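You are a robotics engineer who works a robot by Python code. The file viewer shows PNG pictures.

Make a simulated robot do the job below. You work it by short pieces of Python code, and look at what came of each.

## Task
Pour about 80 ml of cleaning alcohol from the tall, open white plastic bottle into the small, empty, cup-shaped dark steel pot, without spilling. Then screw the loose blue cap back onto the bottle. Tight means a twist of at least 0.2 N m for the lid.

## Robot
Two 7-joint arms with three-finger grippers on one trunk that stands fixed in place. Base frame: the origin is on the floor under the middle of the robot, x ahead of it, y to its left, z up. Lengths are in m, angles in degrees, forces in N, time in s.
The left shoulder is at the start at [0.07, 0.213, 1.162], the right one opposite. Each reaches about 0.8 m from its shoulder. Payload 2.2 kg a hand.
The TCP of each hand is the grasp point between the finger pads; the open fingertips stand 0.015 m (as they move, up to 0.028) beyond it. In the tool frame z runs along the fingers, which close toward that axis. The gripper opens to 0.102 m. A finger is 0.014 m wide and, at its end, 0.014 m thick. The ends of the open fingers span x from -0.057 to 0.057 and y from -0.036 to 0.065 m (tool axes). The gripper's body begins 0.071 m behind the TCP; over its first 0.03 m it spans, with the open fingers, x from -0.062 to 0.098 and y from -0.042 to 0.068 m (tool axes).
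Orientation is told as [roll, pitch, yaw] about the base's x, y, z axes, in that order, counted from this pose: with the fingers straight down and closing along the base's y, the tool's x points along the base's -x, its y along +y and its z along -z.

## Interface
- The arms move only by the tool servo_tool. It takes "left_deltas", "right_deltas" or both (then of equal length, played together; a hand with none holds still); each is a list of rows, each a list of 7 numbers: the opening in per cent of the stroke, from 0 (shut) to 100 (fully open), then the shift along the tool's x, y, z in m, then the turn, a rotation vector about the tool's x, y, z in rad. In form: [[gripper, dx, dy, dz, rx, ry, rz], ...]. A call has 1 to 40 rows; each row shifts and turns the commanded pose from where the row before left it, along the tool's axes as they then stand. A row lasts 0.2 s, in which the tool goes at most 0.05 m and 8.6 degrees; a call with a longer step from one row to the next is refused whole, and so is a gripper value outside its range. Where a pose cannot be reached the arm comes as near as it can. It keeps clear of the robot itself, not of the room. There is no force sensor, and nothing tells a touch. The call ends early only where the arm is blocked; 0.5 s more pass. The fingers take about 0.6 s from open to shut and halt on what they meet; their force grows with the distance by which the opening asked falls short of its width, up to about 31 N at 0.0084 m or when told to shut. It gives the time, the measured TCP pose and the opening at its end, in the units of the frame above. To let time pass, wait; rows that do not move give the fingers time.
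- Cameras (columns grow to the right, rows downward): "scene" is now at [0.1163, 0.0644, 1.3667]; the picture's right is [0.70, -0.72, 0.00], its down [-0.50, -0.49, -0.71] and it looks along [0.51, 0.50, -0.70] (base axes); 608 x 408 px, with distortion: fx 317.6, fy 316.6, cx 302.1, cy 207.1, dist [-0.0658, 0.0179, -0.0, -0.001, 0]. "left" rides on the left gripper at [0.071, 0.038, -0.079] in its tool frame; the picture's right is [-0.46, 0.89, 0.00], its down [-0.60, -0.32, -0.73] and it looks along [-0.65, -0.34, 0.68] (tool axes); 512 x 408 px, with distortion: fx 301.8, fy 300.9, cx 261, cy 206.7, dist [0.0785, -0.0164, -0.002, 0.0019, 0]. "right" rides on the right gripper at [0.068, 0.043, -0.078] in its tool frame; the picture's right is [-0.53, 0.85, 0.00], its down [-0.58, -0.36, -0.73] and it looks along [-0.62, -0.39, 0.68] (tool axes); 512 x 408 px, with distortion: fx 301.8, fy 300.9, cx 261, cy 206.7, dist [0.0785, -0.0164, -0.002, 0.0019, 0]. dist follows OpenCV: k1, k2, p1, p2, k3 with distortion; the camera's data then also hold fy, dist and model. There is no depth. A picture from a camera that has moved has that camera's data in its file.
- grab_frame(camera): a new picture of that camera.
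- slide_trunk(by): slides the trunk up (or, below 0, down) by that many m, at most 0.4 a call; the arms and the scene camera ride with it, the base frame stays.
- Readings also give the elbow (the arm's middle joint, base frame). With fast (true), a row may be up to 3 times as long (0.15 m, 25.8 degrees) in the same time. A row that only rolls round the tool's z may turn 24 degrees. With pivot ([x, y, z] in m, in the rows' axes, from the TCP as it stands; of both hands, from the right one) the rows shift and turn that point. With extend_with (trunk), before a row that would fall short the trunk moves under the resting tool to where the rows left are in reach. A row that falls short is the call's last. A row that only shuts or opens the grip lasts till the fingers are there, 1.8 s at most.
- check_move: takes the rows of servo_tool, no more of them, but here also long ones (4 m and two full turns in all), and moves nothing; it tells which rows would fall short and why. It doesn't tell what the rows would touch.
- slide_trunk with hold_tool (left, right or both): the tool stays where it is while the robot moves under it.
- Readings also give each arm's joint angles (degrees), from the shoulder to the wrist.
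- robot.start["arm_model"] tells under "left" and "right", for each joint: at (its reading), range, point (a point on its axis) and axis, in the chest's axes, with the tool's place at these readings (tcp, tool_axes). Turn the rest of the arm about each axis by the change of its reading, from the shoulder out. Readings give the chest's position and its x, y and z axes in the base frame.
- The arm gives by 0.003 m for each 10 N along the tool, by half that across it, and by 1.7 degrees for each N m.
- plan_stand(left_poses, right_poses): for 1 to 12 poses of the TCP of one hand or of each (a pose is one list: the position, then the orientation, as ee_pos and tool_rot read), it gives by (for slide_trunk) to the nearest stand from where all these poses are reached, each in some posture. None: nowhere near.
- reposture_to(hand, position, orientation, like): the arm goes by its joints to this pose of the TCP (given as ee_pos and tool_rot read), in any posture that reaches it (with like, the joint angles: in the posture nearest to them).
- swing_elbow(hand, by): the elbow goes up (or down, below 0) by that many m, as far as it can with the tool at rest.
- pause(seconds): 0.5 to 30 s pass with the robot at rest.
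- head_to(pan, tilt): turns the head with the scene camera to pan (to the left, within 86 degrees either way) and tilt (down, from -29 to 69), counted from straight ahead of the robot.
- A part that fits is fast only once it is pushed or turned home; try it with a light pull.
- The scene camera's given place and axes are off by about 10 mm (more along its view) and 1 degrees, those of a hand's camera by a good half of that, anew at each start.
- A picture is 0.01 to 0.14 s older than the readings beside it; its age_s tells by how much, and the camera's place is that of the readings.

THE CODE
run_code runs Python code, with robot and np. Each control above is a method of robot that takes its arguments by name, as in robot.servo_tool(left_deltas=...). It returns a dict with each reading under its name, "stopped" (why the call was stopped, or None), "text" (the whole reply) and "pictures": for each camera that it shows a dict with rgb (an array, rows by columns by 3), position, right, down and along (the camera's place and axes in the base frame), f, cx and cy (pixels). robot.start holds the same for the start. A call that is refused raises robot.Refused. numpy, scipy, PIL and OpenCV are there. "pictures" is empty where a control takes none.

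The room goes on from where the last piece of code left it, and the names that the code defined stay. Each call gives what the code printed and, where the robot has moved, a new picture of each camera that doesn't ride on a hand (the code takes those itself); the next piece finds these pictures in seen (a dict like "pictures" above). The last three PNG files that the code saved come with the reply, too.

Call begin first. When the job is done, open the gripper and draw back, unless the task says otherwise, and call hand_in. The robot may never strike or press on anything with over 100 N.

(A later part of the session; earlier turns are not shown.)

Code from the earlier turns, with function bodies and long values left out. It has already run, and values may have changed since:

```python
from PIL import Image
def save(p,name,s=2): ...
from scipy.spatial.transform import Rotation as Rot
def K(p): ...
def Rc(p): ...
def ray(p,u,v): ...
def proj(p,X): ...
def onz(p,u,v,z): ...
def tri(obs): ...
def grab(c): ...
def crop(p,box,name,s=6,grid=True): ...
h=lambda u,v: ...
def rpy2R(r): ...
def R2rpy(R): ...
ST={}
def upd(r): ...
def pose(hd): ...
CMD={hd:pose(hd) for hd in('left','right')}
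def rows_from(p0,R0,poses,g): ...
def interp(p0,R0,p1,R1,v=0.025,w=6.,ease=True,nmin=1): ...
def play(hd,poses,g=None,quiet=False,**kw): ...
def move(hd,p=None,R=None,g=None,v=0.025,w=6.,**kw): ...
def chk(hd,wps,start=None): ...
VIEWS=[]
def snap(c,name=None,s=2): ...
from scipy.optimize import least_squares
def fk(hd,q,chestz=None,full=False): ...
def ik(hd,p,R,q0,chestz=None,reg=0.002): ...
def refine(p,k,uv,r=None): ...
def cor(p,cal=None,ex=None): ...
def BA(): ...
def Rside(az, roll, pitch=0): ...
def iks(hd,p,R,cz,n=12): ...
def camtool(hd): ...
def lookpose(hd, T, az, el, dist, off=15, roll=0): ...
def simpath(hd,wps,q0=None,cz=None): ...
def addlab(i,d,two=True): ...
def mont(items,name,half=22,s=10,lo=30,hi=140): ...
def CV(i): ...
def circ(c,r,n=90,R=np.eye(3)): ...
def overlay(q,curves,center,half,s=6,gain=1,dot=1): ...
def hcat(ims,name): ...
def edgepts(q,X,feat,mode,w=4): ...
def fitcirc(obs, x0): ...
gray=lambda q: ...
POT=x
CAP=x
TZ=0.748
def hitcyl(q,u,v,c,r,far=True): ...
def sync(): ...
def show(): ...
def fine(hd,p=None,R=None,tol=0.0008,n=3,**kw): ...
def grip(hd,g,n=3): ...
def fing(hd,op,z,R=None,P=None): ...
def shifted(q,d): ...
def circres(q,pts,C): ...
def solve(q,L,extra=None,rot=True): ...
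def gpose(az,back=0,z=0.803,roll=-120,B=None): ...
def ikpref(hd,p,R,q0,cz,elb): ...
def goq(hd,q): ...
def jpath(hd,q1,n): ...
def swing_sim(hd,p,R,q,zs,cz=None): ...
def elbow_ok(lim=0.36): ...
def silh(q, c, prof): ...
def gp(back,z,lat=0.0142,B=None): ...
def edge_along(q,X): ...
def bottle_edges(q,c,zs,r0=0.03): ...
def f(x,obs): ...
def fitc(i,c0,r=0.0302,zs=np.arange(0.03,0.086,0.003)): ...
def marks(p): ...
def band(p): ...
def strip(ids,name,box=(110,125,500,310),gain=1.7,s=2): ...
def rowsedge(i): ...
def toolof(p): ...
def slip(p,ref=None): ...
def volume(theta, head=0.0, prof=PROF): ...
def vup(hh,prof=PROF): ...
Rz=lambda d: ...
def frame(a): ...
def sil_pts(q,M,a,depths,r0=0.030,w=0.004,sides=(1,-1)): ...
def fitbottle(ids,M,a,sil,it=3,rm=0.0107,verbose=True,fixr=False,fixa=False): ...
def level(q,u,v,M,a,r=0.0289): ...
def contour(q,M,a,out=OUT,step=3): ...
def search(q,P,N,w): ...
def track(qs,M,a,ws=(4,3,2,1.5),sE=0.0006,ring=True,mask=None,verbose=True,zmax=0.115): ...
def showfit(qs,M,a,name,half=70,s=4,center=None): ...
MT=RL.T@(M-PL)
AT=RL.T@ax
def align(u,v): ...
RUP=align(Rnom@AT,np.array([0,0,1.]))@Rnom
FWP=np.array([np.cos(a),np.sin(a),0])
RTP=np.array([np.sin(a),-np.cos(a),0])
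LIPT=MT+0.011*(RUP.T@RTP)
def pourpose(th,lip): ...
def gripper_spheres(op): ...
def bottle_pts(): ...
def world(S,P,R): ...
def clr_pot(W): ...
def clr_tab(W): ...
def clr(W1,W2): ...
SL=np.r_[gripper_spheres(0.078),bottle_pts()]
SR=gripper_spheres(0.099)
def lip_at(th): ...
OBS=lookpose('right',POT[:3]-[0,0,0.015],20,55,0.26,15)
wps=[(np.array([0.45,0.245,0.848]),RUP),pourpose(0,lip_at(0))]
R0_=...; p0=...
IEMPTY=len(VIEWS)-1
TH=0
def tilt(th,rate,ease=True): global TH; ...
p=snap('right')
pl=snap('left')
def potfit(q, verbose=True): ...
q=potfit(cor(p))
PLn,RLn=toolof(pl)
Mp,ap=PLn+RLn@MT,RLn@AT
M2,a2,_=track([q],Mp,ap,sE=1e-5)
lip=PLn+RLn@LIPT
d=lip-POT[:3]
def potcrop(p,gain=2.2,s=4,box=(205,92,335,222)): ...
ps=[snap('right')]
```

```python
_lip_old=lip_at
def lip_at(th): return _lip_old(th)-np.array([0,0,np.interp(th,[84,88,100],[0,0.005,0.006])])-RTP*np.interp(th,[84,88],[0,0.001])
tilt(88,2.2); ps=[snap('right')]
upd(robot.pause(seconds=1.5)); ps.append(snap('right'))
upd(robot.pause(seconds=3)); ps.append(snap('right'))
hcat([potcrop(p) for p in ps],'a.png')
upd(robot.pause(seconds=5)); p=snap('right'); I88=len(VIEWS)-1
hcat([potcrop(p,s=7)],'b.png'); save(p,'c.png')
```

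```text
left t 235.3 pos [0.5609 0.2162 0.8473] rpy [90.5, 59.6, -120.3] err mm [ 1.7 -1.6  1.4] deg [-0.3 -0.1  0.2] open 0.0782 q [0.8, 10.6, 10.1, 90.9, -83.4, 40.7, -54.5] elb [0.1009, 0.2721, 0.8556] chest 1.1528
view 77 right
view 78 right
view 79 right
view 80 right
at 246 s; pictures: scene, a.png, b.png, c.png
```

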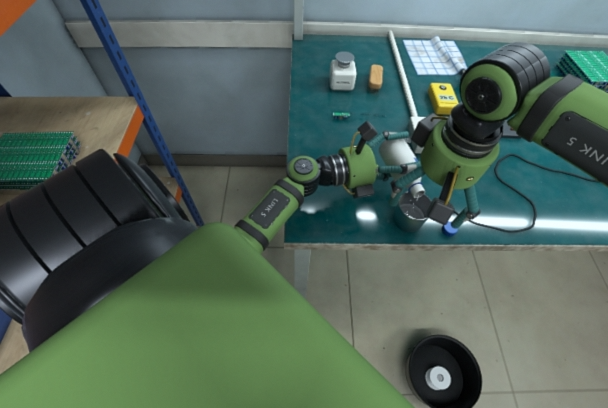

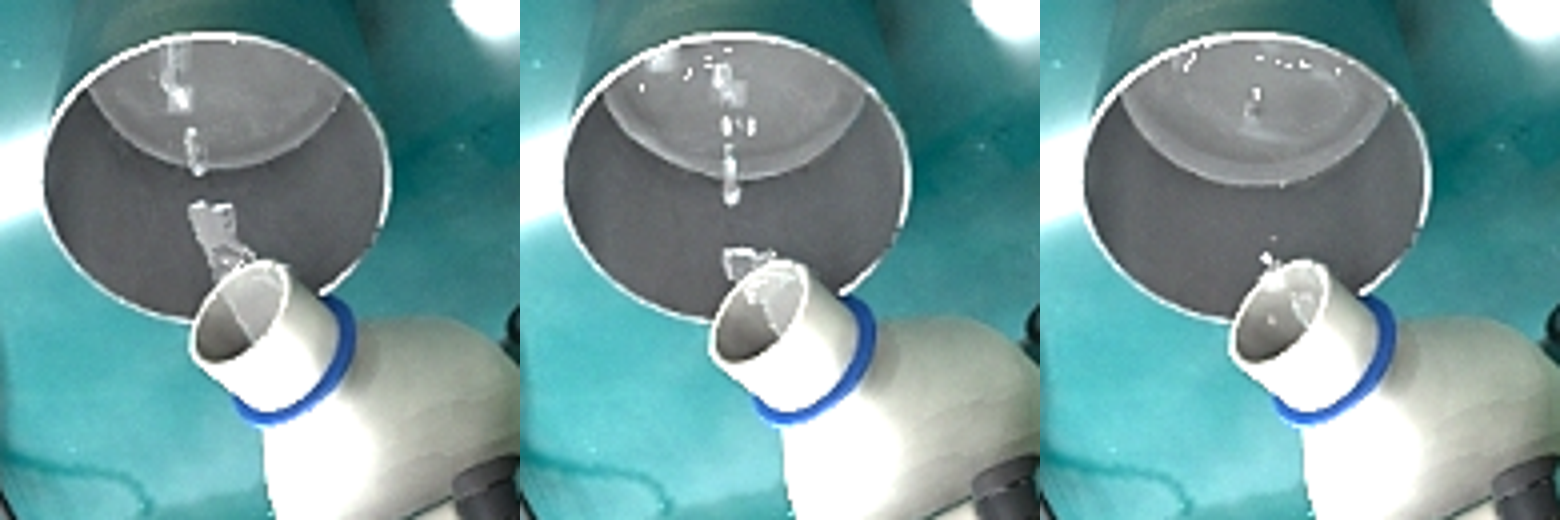

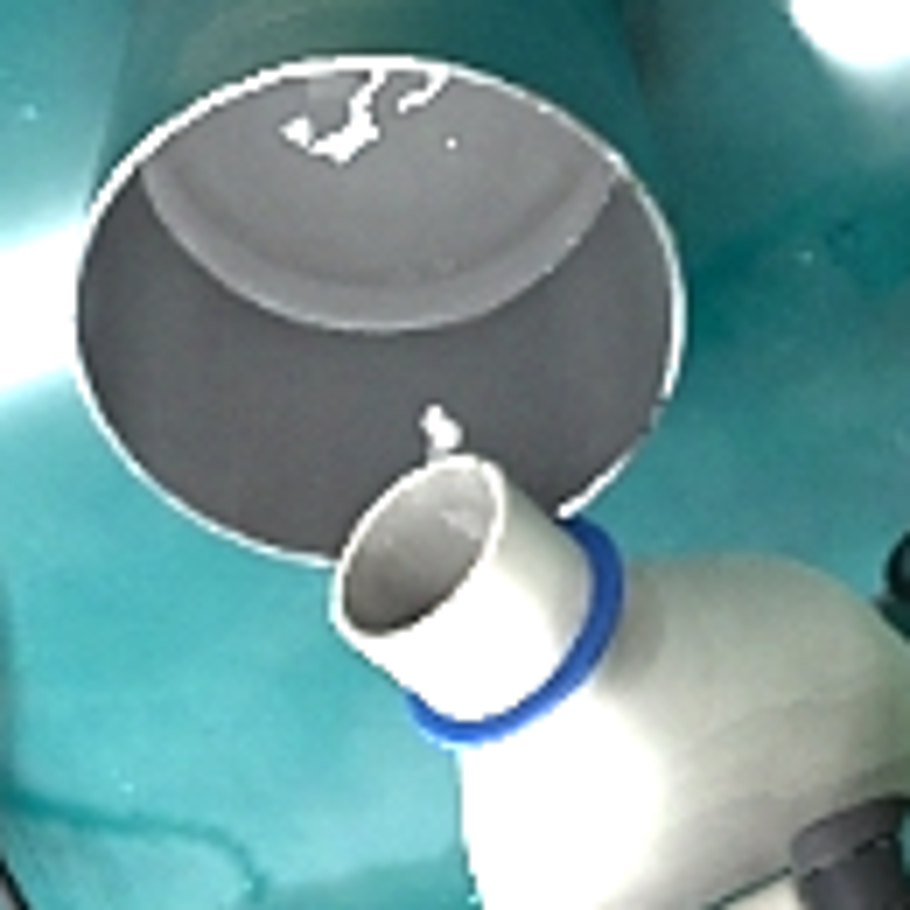

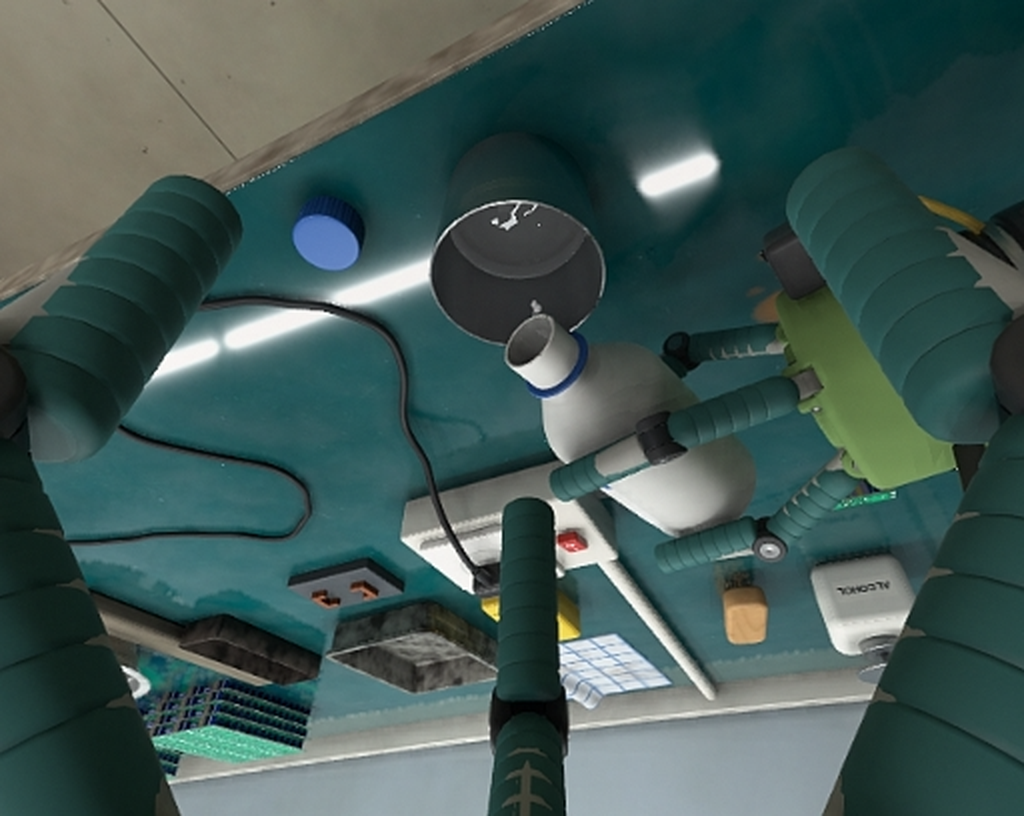

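```python
def arcfit(q,z0,r0,mode,half=55,w=3,fixr=None,verbose=True):
    az=np.arctan2(POT[1]-q['position'][1],POT[0]-q['position'][0]); x=np.array([z0,r0])
    for it in range(3):
        X=circ([POT[0],POT[1],x[0]],x[1],180); ang=np.linspace(0,2*np.pi,180,endpoint=False); k=np.abs((ang-az+np.pi)%(2*np.pi)-np.pi)<np.radians(half)
        g=gray(q); P,sc=edgepts(q,X,-g if mode=='dark' else g,'ridge' if mode=='dark' else mode,w if it==0 else 2); P=P[k]
        D=np.array([ray(q,*p)[1] for p in P]); o=q['position']
        def f(x):
            Y=o+D*((x[0]-o[2])/D[:,2])[:,None]; return np.r_[(np.hypot(Y[:,0]-POT[0],Y[:,1]-POT[1])-x[1])/0.0003,0 if fixr is None else (x[1]-fixr(x[0]))/1e-5]
        s=least_squares(f,x,loss='soft_l1',x_scale=.001); x=s.x
    if verbose: print(mode,'z',round(x[0],4),'r',round(x[1],4),'med',np.median(abs(s.fun)).round(2))
    return x
qe=potfit(cor(VIEWS[IEMPTY])); xb=arcfit(qe,0.749,0.031,'dark',45)
for i in(4,6,7): arcfit(potfit(cor(VIEWS[i])),0.749,0.031,'dark',45 if i!=6 else 70)
q=potfit(cor(VIEWS[I88])); xl=arcfit(q,0.763,0.032,'fall',60,5)
for r in(0.0315,0.0325,0.0335): arcfit(q,0.763,0.032,'fall',60,5,fixr=lambda z:r)
hcat([overlay(qe,[circ([*POT[:2],xb[0]],xb[1],60),circ(POT[:3],POT[3],60),circ([*POT[:2],TZ],0.031,60)],POT[:3]-[0,0,.02],62,6,2.2),overlay(q,[circ([*POT[:2],xl[0]],xl[1],60),circ(POT[:3],POT[3],60)],POT[:3]-[0,0,.02],62,6,2.2)],'a.png')
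crop(VIEWS[29],(190,175,265,245),'b.png',10)
```

```text
pot shift mm [ 0.5  0.9 -0.8] 0.31
dark z 0.7514 r 0.0296 med 0.36
pot shift mm [ 0.7  0.7 -0.4] 0.26
dark z 0.752 r 0.0289 med 0.39
pot shift mm [ 0.1 -0.1  0.4] 0.29
dark z 0.7486 r 0.0308 med 0.7
pot shift mm [-0.4 -0.2 -0.6] 0.32
dark z 0.751 r 0.0296 med 0.4
pot shift mm [ 0.4  0.9 -0.9] 0.29
fall z 0.7646 r 0.0314 med 0.4
fall z 0.7645 r 0.0315 med 0.45
fall z 0.763 r 0.0325 med 0.39
fall z 0.7615 r 0.0335 med 0.78
at 246 s; pictures: a.png, b.png
```

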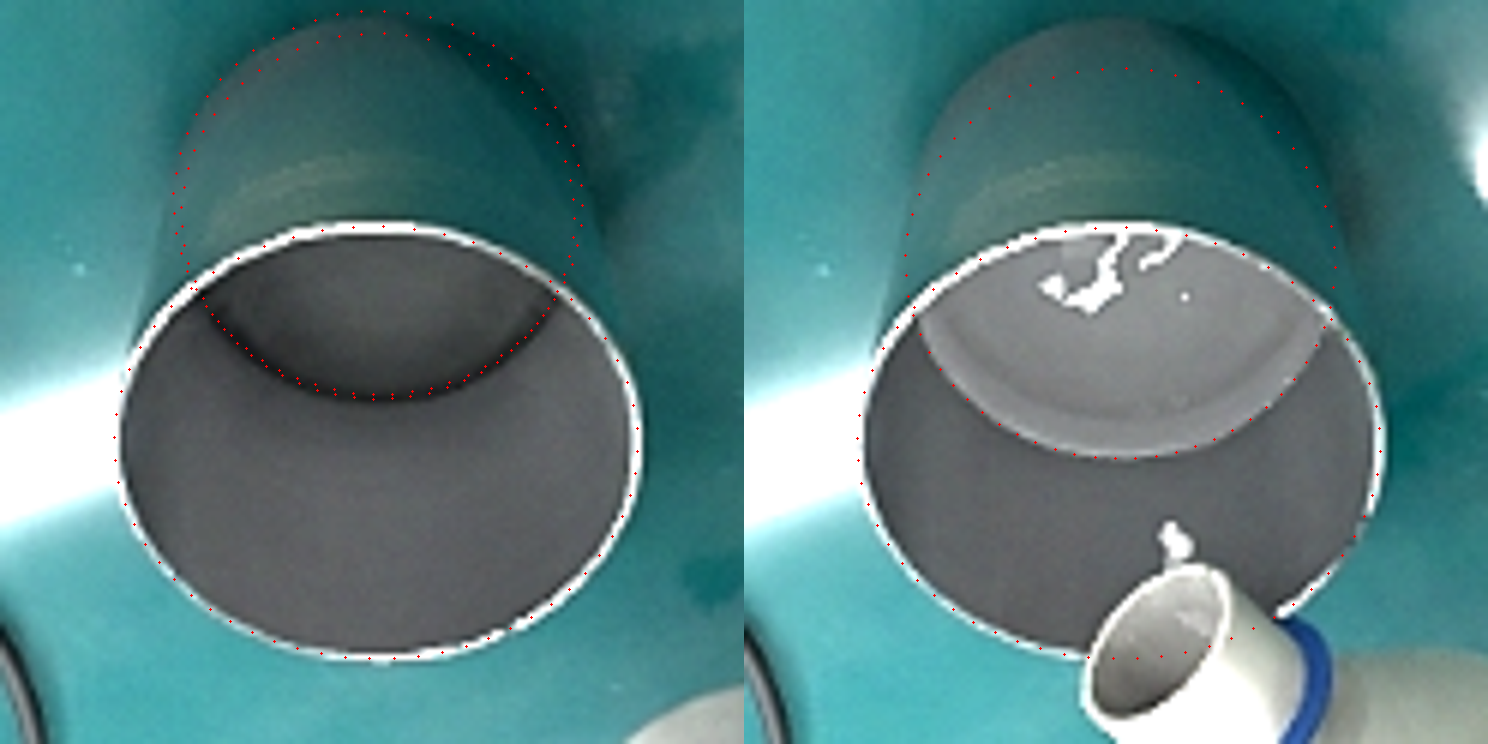

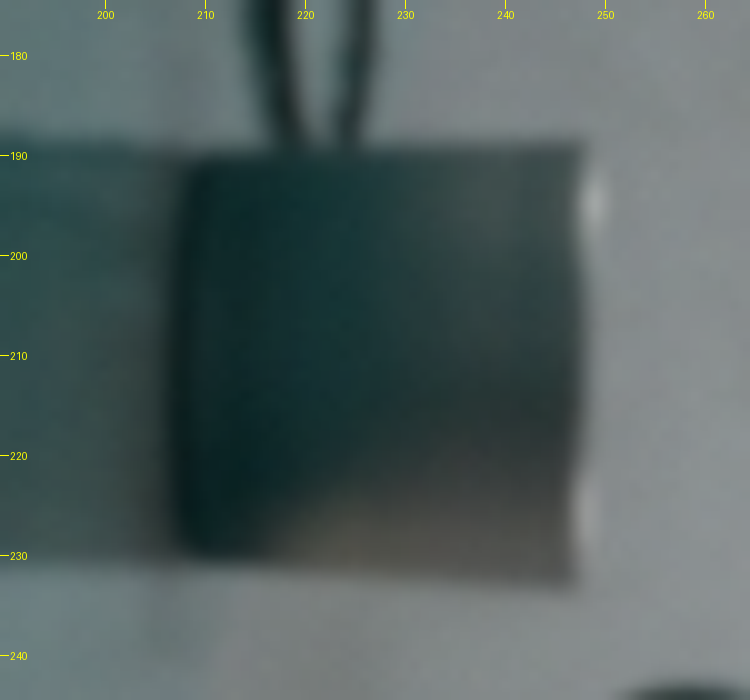

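```python
ZB=0.7497
rin=lambda z:0.0305+(z-ZB)*(0.0339-0.0305)/(POT[2]-ZB)
def potvol(z):
    zz=np.linspace(ZB,z,100); return np.trapezoid(np.pi*rin(zz)**2,zz)*1e6
def measure(p,z0,half=55):
    q=potfit(cor(p),False); x=arcfit(q,z0,rin(z0),'fall',half,5,fixr=rin,verbose=False); x2=arcfit(q,x[0],x[1],'fall',half,2,verbose=False)
    print('level z',round(x[0],4),'vol',round(potvol(x[0]),1),'| free fit',x2.round(4)); return q,x
upd(robot.pause(seconds=2)); p=snap('right'); measure(p,0.765)
tilt(91,2); ps=[snap('right')]
upd(robot.pause(seconds=4)); ps.append(snap('right')); measure(ps[-1],0.771)
upd(robot.pause(seconds=6)); ps.append(snap('right')); q,x=measure(ps[-1],0.772)
hcat([potcrop(p) for p in ps],'a.png')
hcat([overlay(q,[circ([*POT[:2],x[0]],x[1],60),circ(POT[:3],POT[3],60)],POT[:3]-[0,0,.02],62,6,2.2)],'b.png')
```

```text
view 81 right
level z 0.7653 vol 46.9 | free fit [0.7663 0.0307]
left t 253.1 pos [0.5594 0.2146 0.8513] rpy [89.9, 62.5, -120.7] err mm [ 0.8 -2.3  1.1] deg [-0.2  0.2  0.3] open 0.0782 q [0.6, 9.8, 10.7, 92.5, -86.0, 41.1, -55.2] elb [0.1017, 0.2725, 0.8519] chest 1.1524
view 82 right
view 83 right
level z 0.7709 vol 64.5 | free fit [0.7714 0.0314]
view 84 right
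level z 0.7724 vol 69.4 | free fit [0.7734 0.0311]
at 264 s; pictures: scene, a.png, b.png
```

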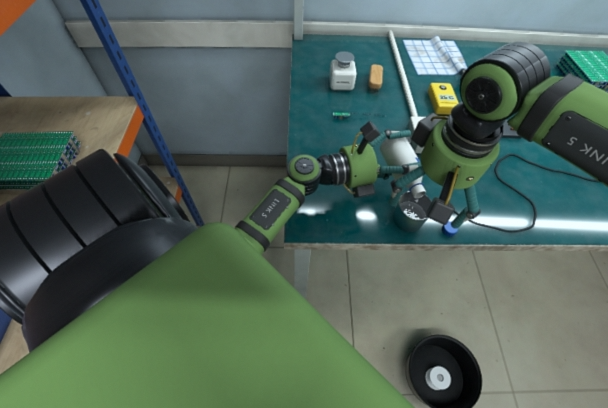

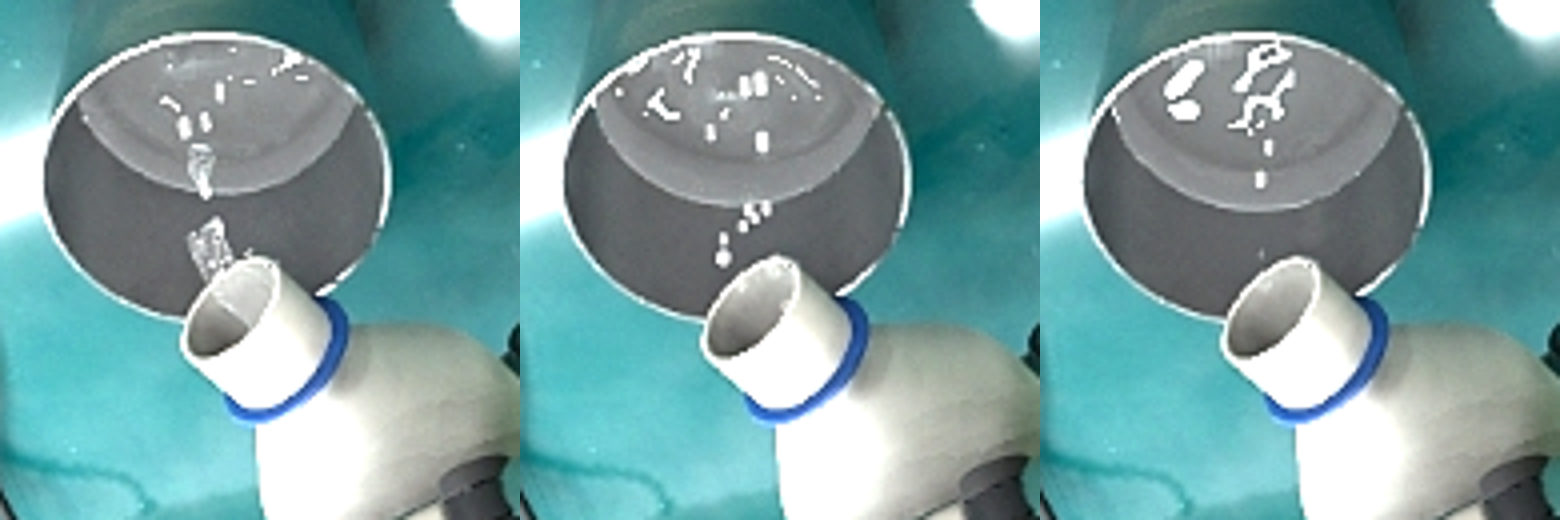

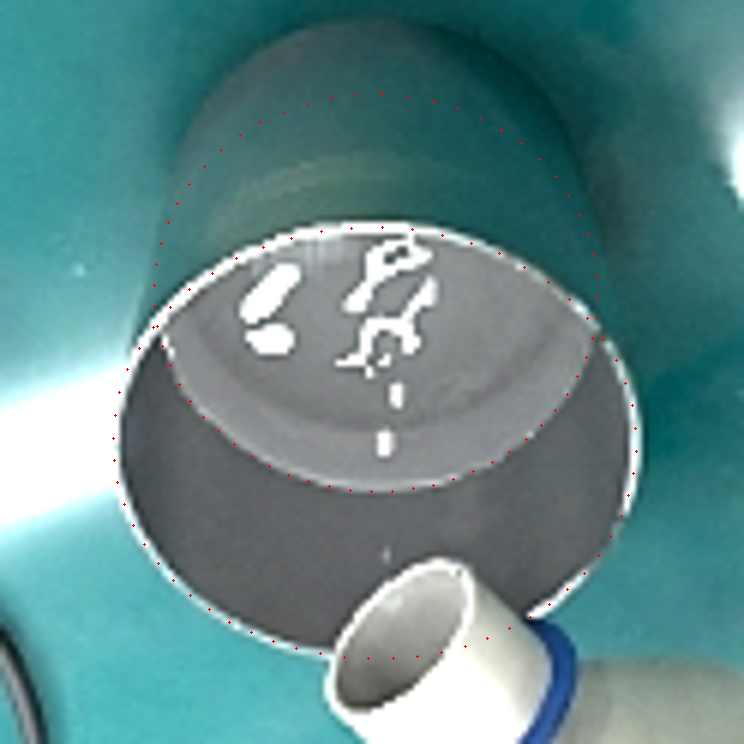

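```python
tilt(92.3,2)
for k in range(12):
    upd(robot.pause(seconds=1)); p=snap('right'); q,x=measure(p,0.774)
    if potvol(x[0])>78.3: break
tilt(76,9); ps=[snap('right')]
upd(robot.pause(seconds=4)); ps.append(snap('right')); q,x=measure(ps[-1],0.7755)
hcat([potcrop(p,s=5) for p in ps],'a.png'); print(slip(snap('left')))
```

```text
left t 268.3 pos [0.5608 0.2141 0.8533] rpy [90.5, 63.7, -120.2] err mm [ 2.4 -2.3  1.3] deg [-0.5 -0.   0.2] open 0.0782 q [0.6, 9.8, 10.7, 92.7, -86.0, 41.1, -56.1] elb [0.1017, 0.2725, 0.8519] chest 1.1524
view 85 right
level z 0.7731 vol 71.6 | free fit [0.7735 0.0316]
view 86 right
level z 0.7735 vol 72.8 | free fit [0.774  0.0315]
view 87 right
level z 0.7742 vol 74.9 | free fit [0.7756 0.0309]
view 88 right
level z 0.7744 vol 75.5 | free fit [0.7742 0.0321]
view 89 right
level z 0.7745 vol 76.0 | free fit [0.7745 0.032 ]
view 90 right
level z 0.7748 vol 76.8 | free fit [0.7749 0.0319]
view 91 right
level z 0.7749 vol 77.3 | free fit [0.7751 0.0318]
view 92 right
level z 0.7753 vol 78.6 | free fit [0.7758 0.0317]
left t 282.4 pos [0.5602 0.216  0.8377] rpy [90.4, 48.0, -120.5] err mm [ 0.5 -2.7  1.5] deg [ 0.1 -0.2  0.1] open 0.0782 q [0.9, 9.6, 10.8, 89.1, -82.5, 41.5, -45.4] elb [0.1047, 0.2696, 0.8584] chest 1.1524
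view 93 right
view 94 right
level z 0.7758 vol 80.2 | free fit [0.7756 0.0322]
view 95 left
(486.9, 487.5)
at 286 s; pictures: scene, a.png
```

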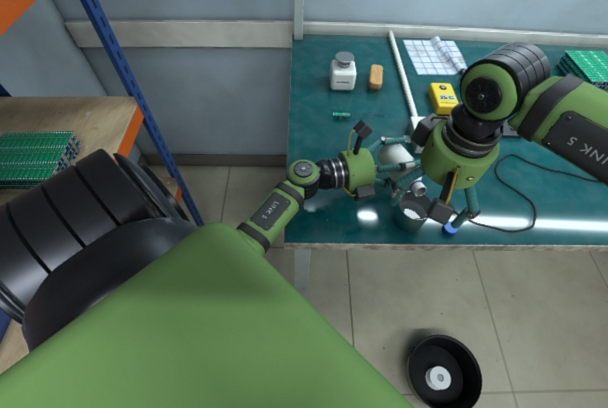

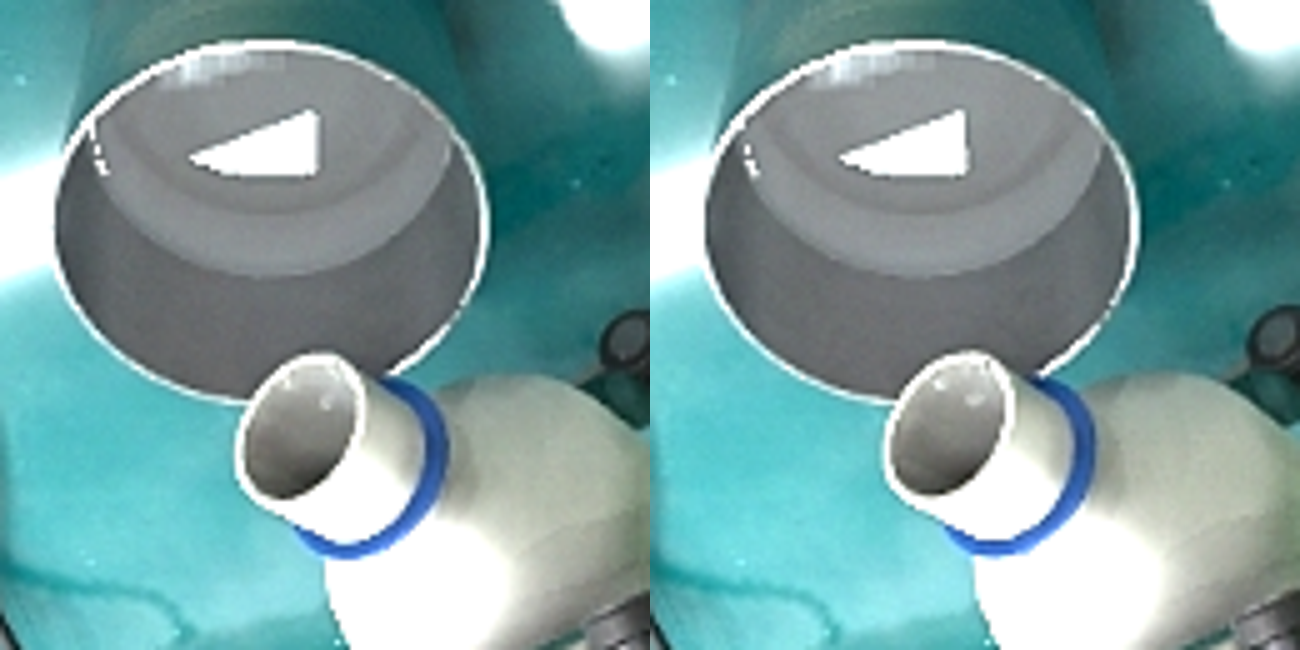

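```python
tilt(55,8); upd(robot.pause(seconds=1)); tilt(0,12); p=snap('right','a.png'); measure(p,0.7755,70)
move('right',[0.42,0.08,1.04],[0,0,20],v=0.015)
wps=[(np.array([0.45,0.245,0.848]),RUP),(np.array([0.41,0.18,0.835]),RUP)]
p0,R0_=CMD['left']
for w in wps:
    print('clear',min(clr_pot(world(SL,*x)) for x in interp(p0,R0_,*w,v=0.01)),min(clr(world(SL,*x),world(SR,*CMD['right'])) for x in interp(p0,R0_,*w,v=0.01))); p0,R0_=w
for w in wps: move('left',*w,v=0.01,w=2.5)
pl=snap('left'); print(slip(pl)); PL,RL=toolof(pl); MW=PL+RL@MT; print(MW.round(4),(RL@AT).round(4))
w1=lookpose('right',MW,-20,75,0.19,12); print(chk('right',[w1])); move('right',*w1,v=0.015); upd(robot.pause(seconds=2)); p=snap('right','b.png')
hcat([overlay(cor(p),[],MW,30,12,2.0)],'c.png')
```

```text
left t 289.6 pos [0.5619 0.219  0.8418] rpy [90.7, 26.7, -120.3] err mm [ 1.  -1.7  0.5] deg [-0.2 -0.1  0.1] open 0.0782 q [1.0, 11.2, 9.4, 89.3, -80.6, 40.0, -24.2] elb [0.1034, 0.2746, 0.8578] chest 1.1524
left t 295.8 pos [0.5697 0.2326 0.8489] rpy [91.2, -28.5, -120.6] err mm [ 0.5 -2.6  1.5] deg [-0.3  0.  -0. ] open 0.0782 q [2.0, 16.4, 5.9, 87.7, -74.2, 36.4, 29.6] elb [0.1094, 0.2988, 0.8643] chest 1.1524
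view 96 right
level z 0.7758 vol 80.2 | free fit [0.7757 0.0321]
right t 298.3 pos [0.4213 0.0787 1.0391] rpy [0.0, 0.2, 20.1] err mm [ 1.3 -1.3 -0.9] deg [-0.1  0.2  0.1] open 0.0991 q [102.8, 1.6, -86.3, 84.7, -77.4, 95.2, -116.1] elb [0.3641, -0.1913, 1.2198] chest 1.1524
clear 0.029265558511451392 0.13130359518882748
clear 0.04464005124106782 0.10528708585042464
left t 301.9 pos [0.4505 0.2431 0.848 ] rpy [91.1, -28.5, -120.7] err mm [ 0.5 -1.9  0. ] deg [-0.3  0.1 -0.2] open 0.0782 q [-20.9, 14.8, 14.7, 107.4, -69.6, 39.2, 27.1] elb [-0.0088, 0.2976, 0.8698] chest 1.153
left t 304.5 pos [0.4122 0.1787 0.8368] rpy [91.1, -28.5, -120.7] err mm [ 2.2 -1.3  1.8] deg [-0.3  0.1 -0.2] open 0.0782 q [-28.5, 6.3, 9.7, 114.2, -73.9, 36.5, 21.7] elb [-0.047, 0.2527, 0.8791] chest 1.1527
view 97 left
(486.5, 487.5)
[0.4038 0.1703 0.9206] [7.e-04 5.e-03 1.e+00]
every row is in reach
right t 306.8 pos [0.4018 0.1694 1.0044] rpy [11.4, 16.8, 14.3] err mm [-1. -1. -1.] deg [-0.   0.3  0.2] open 0.0991 q [93.8, -14.9, -84.1, 55.9, -69.4, 95.2, -119.5] elb [0.3551, -0.1094, 1.1739] chest 1.1527
view 98 right
at 309 s; pictures: scene, a.png, b.png, c.png
```

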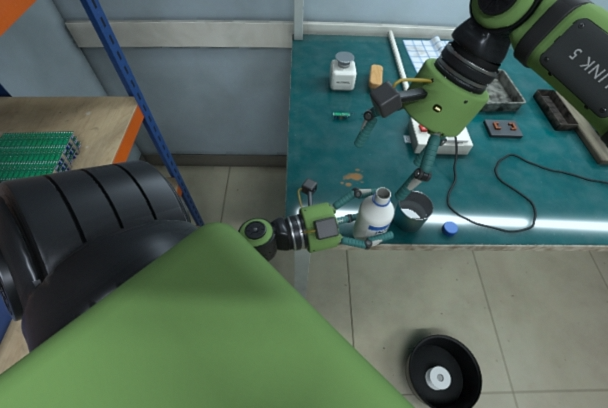

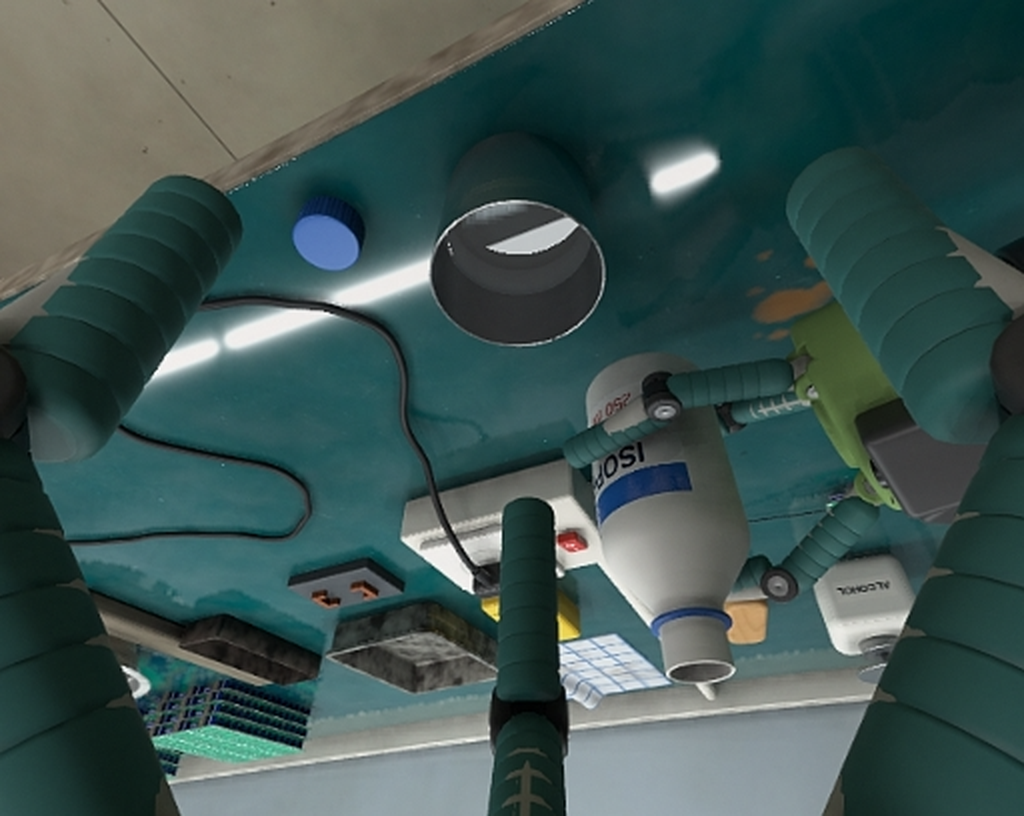

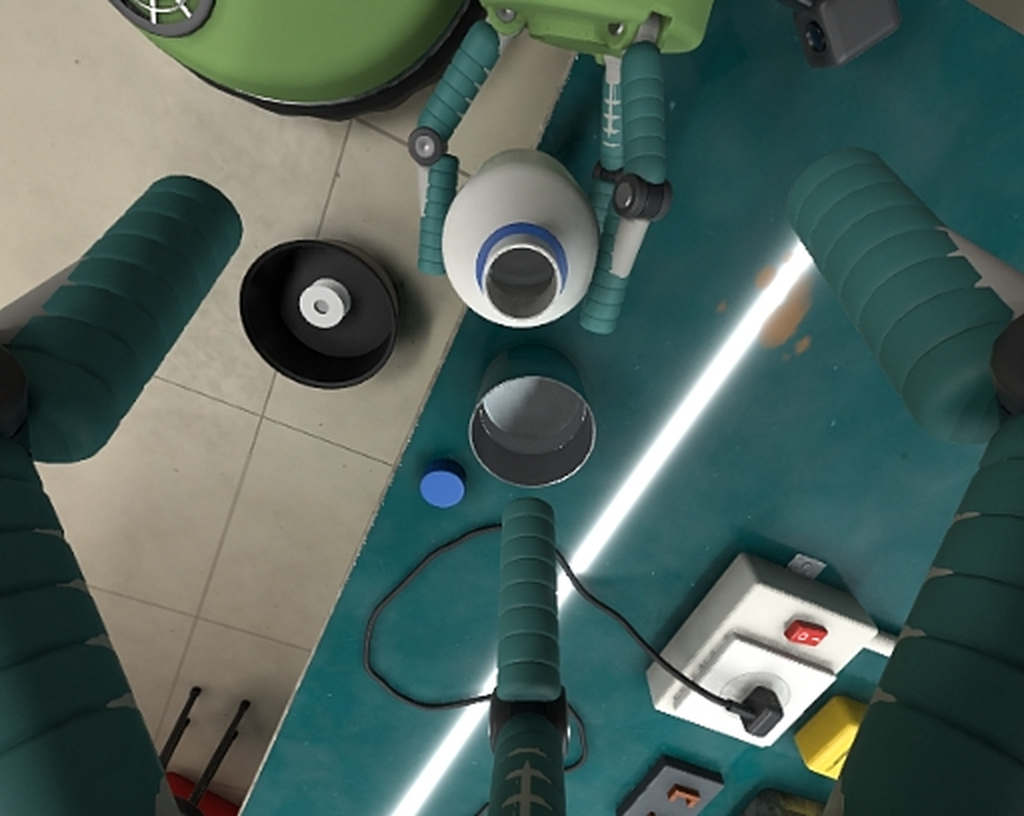

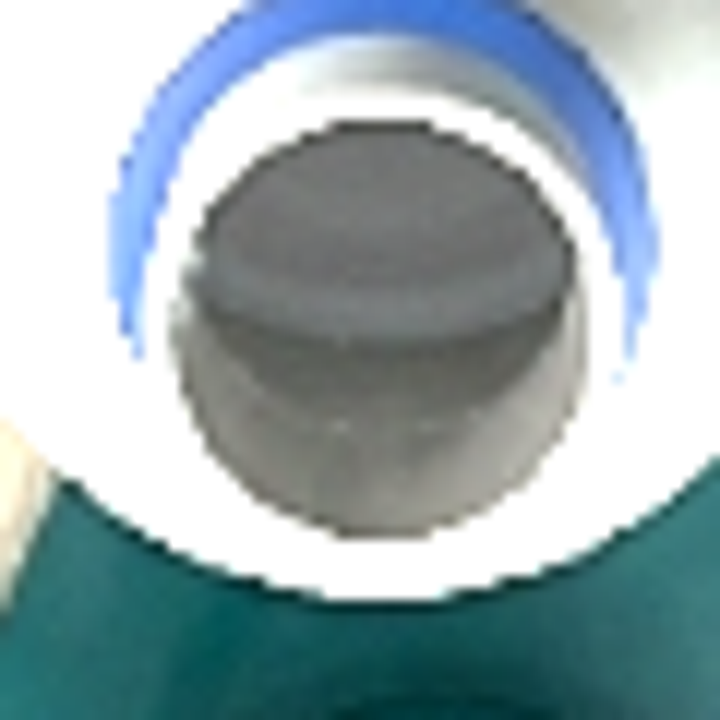

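```python
M3,a3,qs=track([cor(VIEWS[98])],MW,RL@AT,sE=1e-5)
u,v=proj(cor(VIEWS[98]),MW)[0]; lv=level(qs[0],int(u)-30+385/12-.5,int(v)-30+343/12-.5,M3,a3); print('level',lv,'left',vup(lv),'poured',vup(0.0585)-vup(lv))
measure(VIEWS[98],0.7758,60)
x=np.array([0.555,0.06,CAP[2],CAP[3]])
for it in range(3):
    obs=[]
    for i in(65,67,96,98):
        q=cor(VIEWS[i]); P,sc=edgepts(q,circ(x[:3],x[3]),q['rgb'][...,2].astype(float),'fall',6 if it==0 else 2.5); k=sc>np.percentile(sc,25); obs.append((q,P[k]))
    x,e=fitcirc(obs,x); print('cap',x.round(4),e)
CAP2=x
for yaw in(45,20,-15):
    wp=[([0.5,0.08,0.98],[0,0,yaw]),([*CAP2[:2],0.88],[0,0,yaw]),([*CAP2[:2],0.778],[0,0,yaw])]
    simpath('right',wp); print(chk('right',wp),clr_pot(world(gripper_spheres(0.05),np.array(wp[-1][0]),rpy2R(wp[-1][1]))))
```

```text
M [0.4027 0.1712 0.9185] a [0.001  0.0062 1.    ] n 117 med px 0.19 [[0.0, 0.0, 0.0]]
level 0.02899213814461453 left 70.06083650660857 poured 77.42521908634741
level z 0.7754 vol 78.8 | free fit [0.7731 0.0332]
cap [0.5524 0.059  0.7644 0.0146] 0.34167721412861185
cap [0.5531 0.0584 0.763  0.0145] 0.3265315957998727
cap [0.553  0.0584 0.7631 0.0145] 0.3443390430841967
[  96.   -3.  -91.   64.  -84.   92. -157.] maxerr 0.0 elbow [ 0.368 -0.167  1.183] max y-x -0.475
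[  86.   -8.  -96.   45.  -89.   83. -172.] maxerr 0.0 elbow [ 0.364 -0.146  1.127] max y-x -0.51
[  77.  -10. -105.   40.  -90.   70. -172.] maxerr 0.98 elbow [ 0.353 -0.133  1.079] max y-x -0.486
right hand would fall short: row 3 (row 3: joint 7 at its end (1 is at the shoulder); short by 0.08 m and 0.0 degrees; another posture of the arm reaches the last pose; with extend_with the robot looks for a place from which the rows are in reach) 0.0072425292078959775
[  97.   -3.  -92.   64.  -83.   91. -132.] maxerr 0.0 elbow [ 0.367 -0.166  1.186] max y-x -0.481
[  86.   -8.  -97.   45.  -88.   83. -147.] maxerr 0.0 elbow [ 0.364 -0.145  1.129] max y-x -0.51
[  74.  -15. -101.   27.  -91.   74. -156.] maxerr 0.0 elbow [ 0.342 -0.107  1.071] max y-x -0.449
every row is in reach 0.005217855356278231
[ 98.  -4. -94.  64. -81.  90. -98.] maxerr 0.0 elbow [ 0.367 -0.166  1.191] max y-x -0.488
[  87.   -8.  -99.   45.  -86.   82. -112.] maxerr 0.0 elbow [ 0.364 -0.145  1.132] max y-x -0.509
[  75.  -15. -103.   27.  -89.   73. -121.] maxerr 0.0 elbow [ 0.342 -0.107  1.072] max y-x -0.449
every row is in reach 0.021468336966977176
at 309 s; pictures: scene
```

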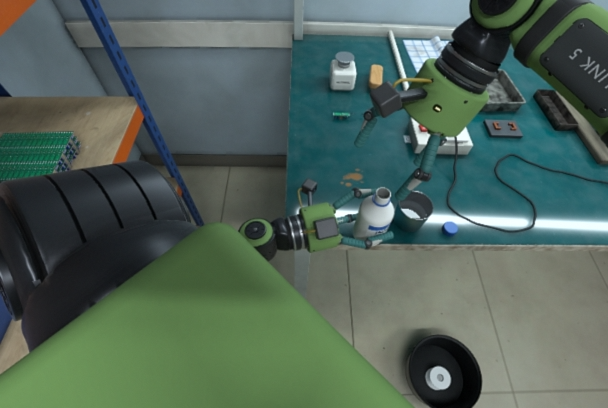

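```python
YC=-31
def rfine(p,R,hd='right',**kw):
    # move, then report the steadier pose from the hand camera
    move(hd,p,R,quiet=True,**kw); v=snap(hd); P,RR=toolof(v); Rt=CMD[hd][1]
    print(hd,'cam-pose',P.round(4),'err mm',((P-CMD[hd][0])*1000).round(1),'deg',np.degrees(Rot.from_matrix(RR@Rt.T).as_rotvec()).round(2),'read',ST[hd+'_ee_pos'],ST[hd+'_opening'],ST[hd+'_joint angles']); return v
move('right',[0.50,0.08,1.0],[0,0,YC],v=0.015)
v=rfine([*CAP2[:2],0.86],[0,0,YC],g=50,v=0.015)
v2=rfine([*CAP2[:2],0.815],[0,0,YC],v=0.012); save(v2,'a.png')
def capfit(v,x0,z=None,r=0.01455):
    q=cor(v); x=np.array(x0[:3],float)
    for it in range(3):
        P,sc=edgepts(q,circ(x,r),q['rgb'][...,2].astype(float),'fall',7 if it==0 else 2.5); k=sc>np.percentile(sc,30); D=np.array([ray(q,*p)[1] for p in P[k]]); o=q['position']
        def f(x):
            Y=o+D*((x[2]-o[2])/D[:,2])[:,None]; return np.r_[(np.hypot(Y[:,0]-x[0],Y[:,1]-x[1])-r)/0.0002,0 if z is None else (x[2]-z)/1e-5]
        x=least_squares(f,x,loss='soft_l1',x_scale=.001).x
    return x
for w in(v,v2): print(capfit(w,CAP2).round(4),capfit(w,CAP2,0.7629).round(4),(capfit(w,CAP2,0.7629)-toolof(w)[0]).round(4))
```

```text
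right t 311.6 pos [0.4995 0.0789 0.9985] rpy [0.0, 0.4, -30.8] err mm [-0.5 -1.1 -1.5] deg [0.2 0.3 0.2] open 0.0991 q [100.4, -3.6, -94.3, 63.6, -78.2, 90.2, -82.3] elb [0.3666, -0.1632, 1.2064] chest 1.153
view 99 right
right cam-pose [0.5511 0.0573 0.8572] err mm [-1.9 -1.1 -2.8] deg [ 0.11  0.23 -0.1 ] read [0.551, 0.0588, 0.8574] 0.0491 [85.0, -8.3, -101.2, 44.1, -85.5, 79.1, -96.6]
view 100 right
right cam-pose [0.5509 0.0579 0.8135] err mm [-2.1 -0.5 -1.5] deg [ 0.16  0.29 -0.05] read [0.5523, 0.0592, 0.8138] 0.0491 [79.9, -10.8, -102.9, 38.0, -87.2, 75.4, -99.5]
[0.553  0.0572 0.7628] [0.553  0.0572 0.7629] [ 0.0019 -0.0001 -0.0943]
[0.5532 0.0576 0.7627] [0.5532 0.0577 0.7629] [ 0.0023 -0.0003 -0.0506]
at 316 s; pictures: scene, a.png
```

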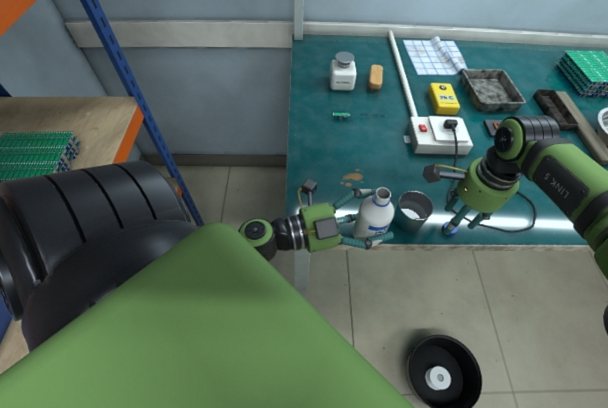

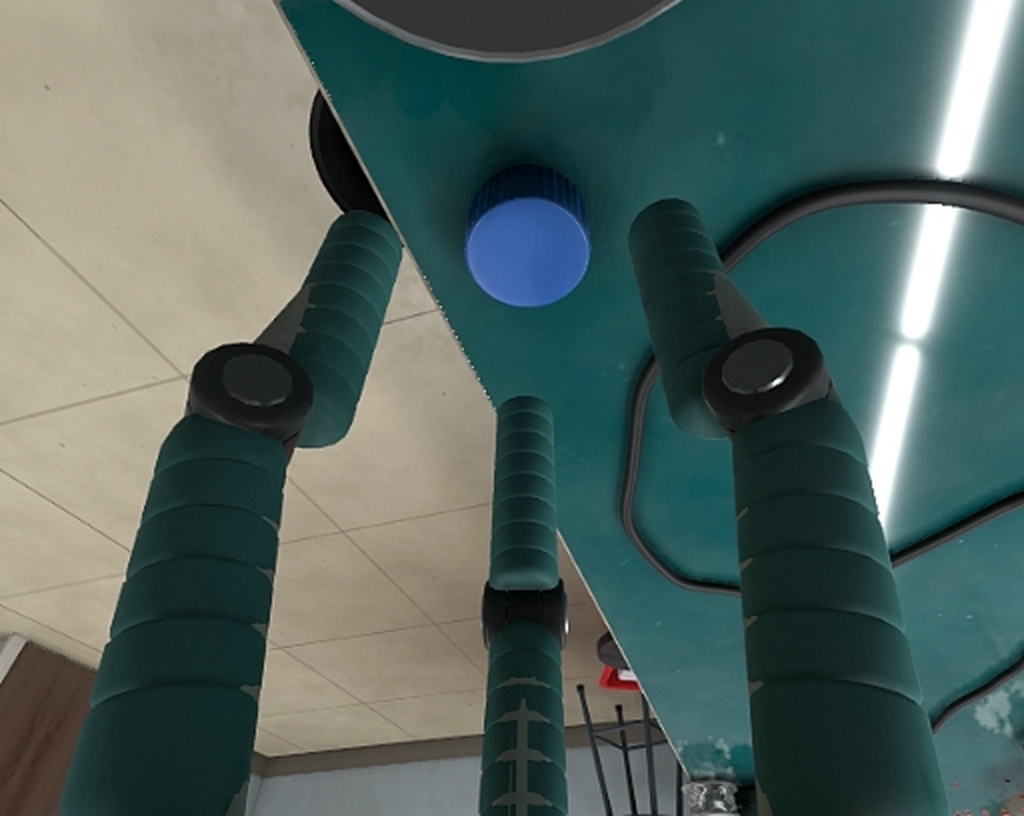

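```python
v=rfine(CMD['right'][0]+[0.0022,-0.0002,-0.0345],None,v=0.008); save(v,'a.png')
x=capfit(v,CAP2); P,R=toolof(v); print(x.round(4),(x-P).round(4),(capfit(v,CAP2,0.7629)-P).round(4))
```

```text
view 101 right
right cam-pose [0.5543 0.0571 0.7784] err mm [-0.9 -1.2 -2.1] deg [0.07 0.23 0.06] read [0.5525, 0.0591, 0.7793] 0.0491 [75.2, -15.1, -103.6, 27.5, -87.8, 72.9, -105.1]
[0.5547 0.0577 0.7617] [ 0.0004  0.0007 -0.0167] [-0.0001  0.0017 -0.0155]
at 318 s; pictures: scene, a.png
```

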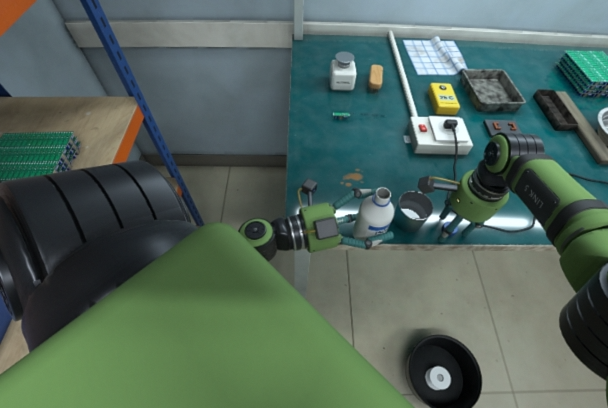

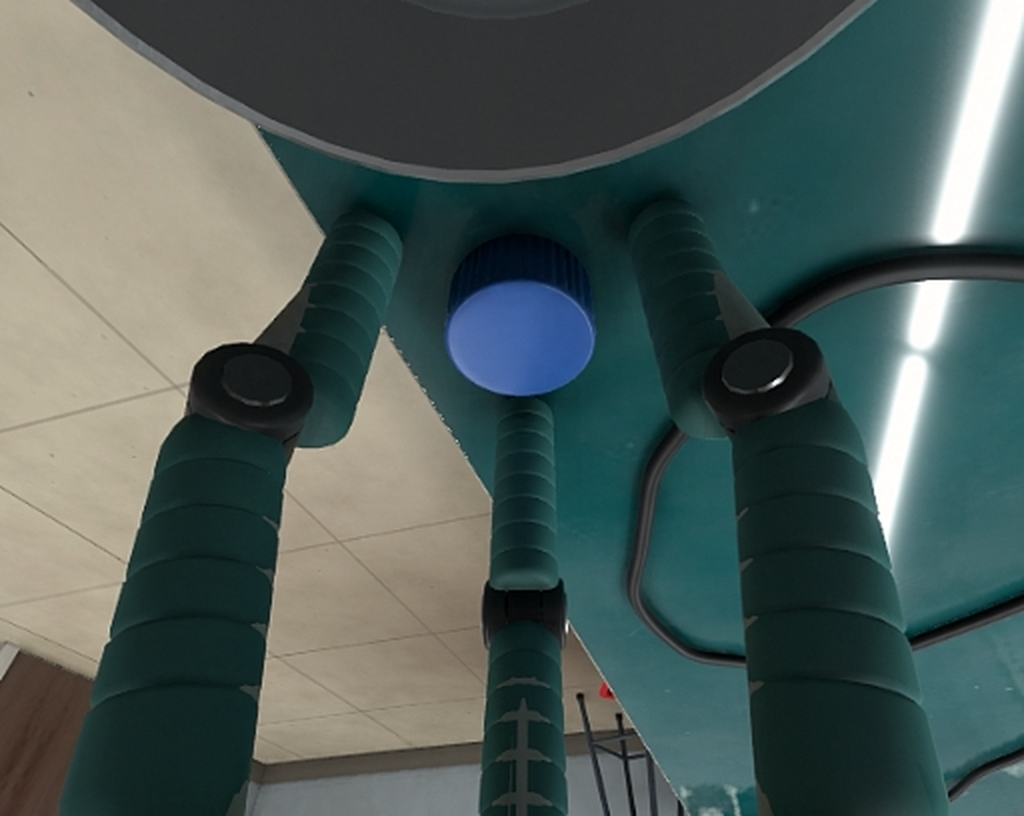

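```python
move('right',CMD['right'][0]-[0,0,0.0006],quiet=True)
grip('right',35,2); grip('right',22,3); upd(robot.pause(seconds=1))
v=rfine(CMD['right'][0]+[0,0,0.005],None,v=0.002)
v=rfine(CMD['right'][0]+[0,0,0.08],None,v=0.012); save(v,'a.png')
P,R=toolof(v); x=capfit(v,P+R[:,2]*0.016); CT=R.T@(x-P); print('cap top in tool',CT.round(4))
hcat([overlay(cor(v),[circ(x,0.01455,40),circ(x-[0,0,0.0146],0.0148,40)],x,60,8,1.7)],'b.png')
```

```text
right grip 35 opening 0.034 pos [0.5529, 0.0576, 0.7787] [0.0, 0.3, -31.0]
right grip 22 opening 0.0266 pos [0.553, 0.0576, 0.7785] [0.1, 0.3, -31.0]
view 102 right
right cam-pose [0.5529 0.0567 0.783 ] err mm [-2.4 -1.5 -1.9] deg [0.14 0.38 0.04] read [0.5535, 0.0582, 0.7836] 0.0266 [75.8, -14.7, -103.5, 28.7, -87.7, 73.3, -104.4]
view 103 right
right cam-pose [0.5528 0.0583 0.8622] err mm [-2.4  0.1 -2.7] deg [ 0.16  0.28 -0.04] read [0.5526, 0.0578, 0.8618] 0.0266 [85.3, -8.6, -100.7, 43.5, -85.6, 79.8, -97.0]
cap top in tool [-0.0008 -0.0001  0.0156]
at 325 s; pictures: scene, a.png, b.png
```

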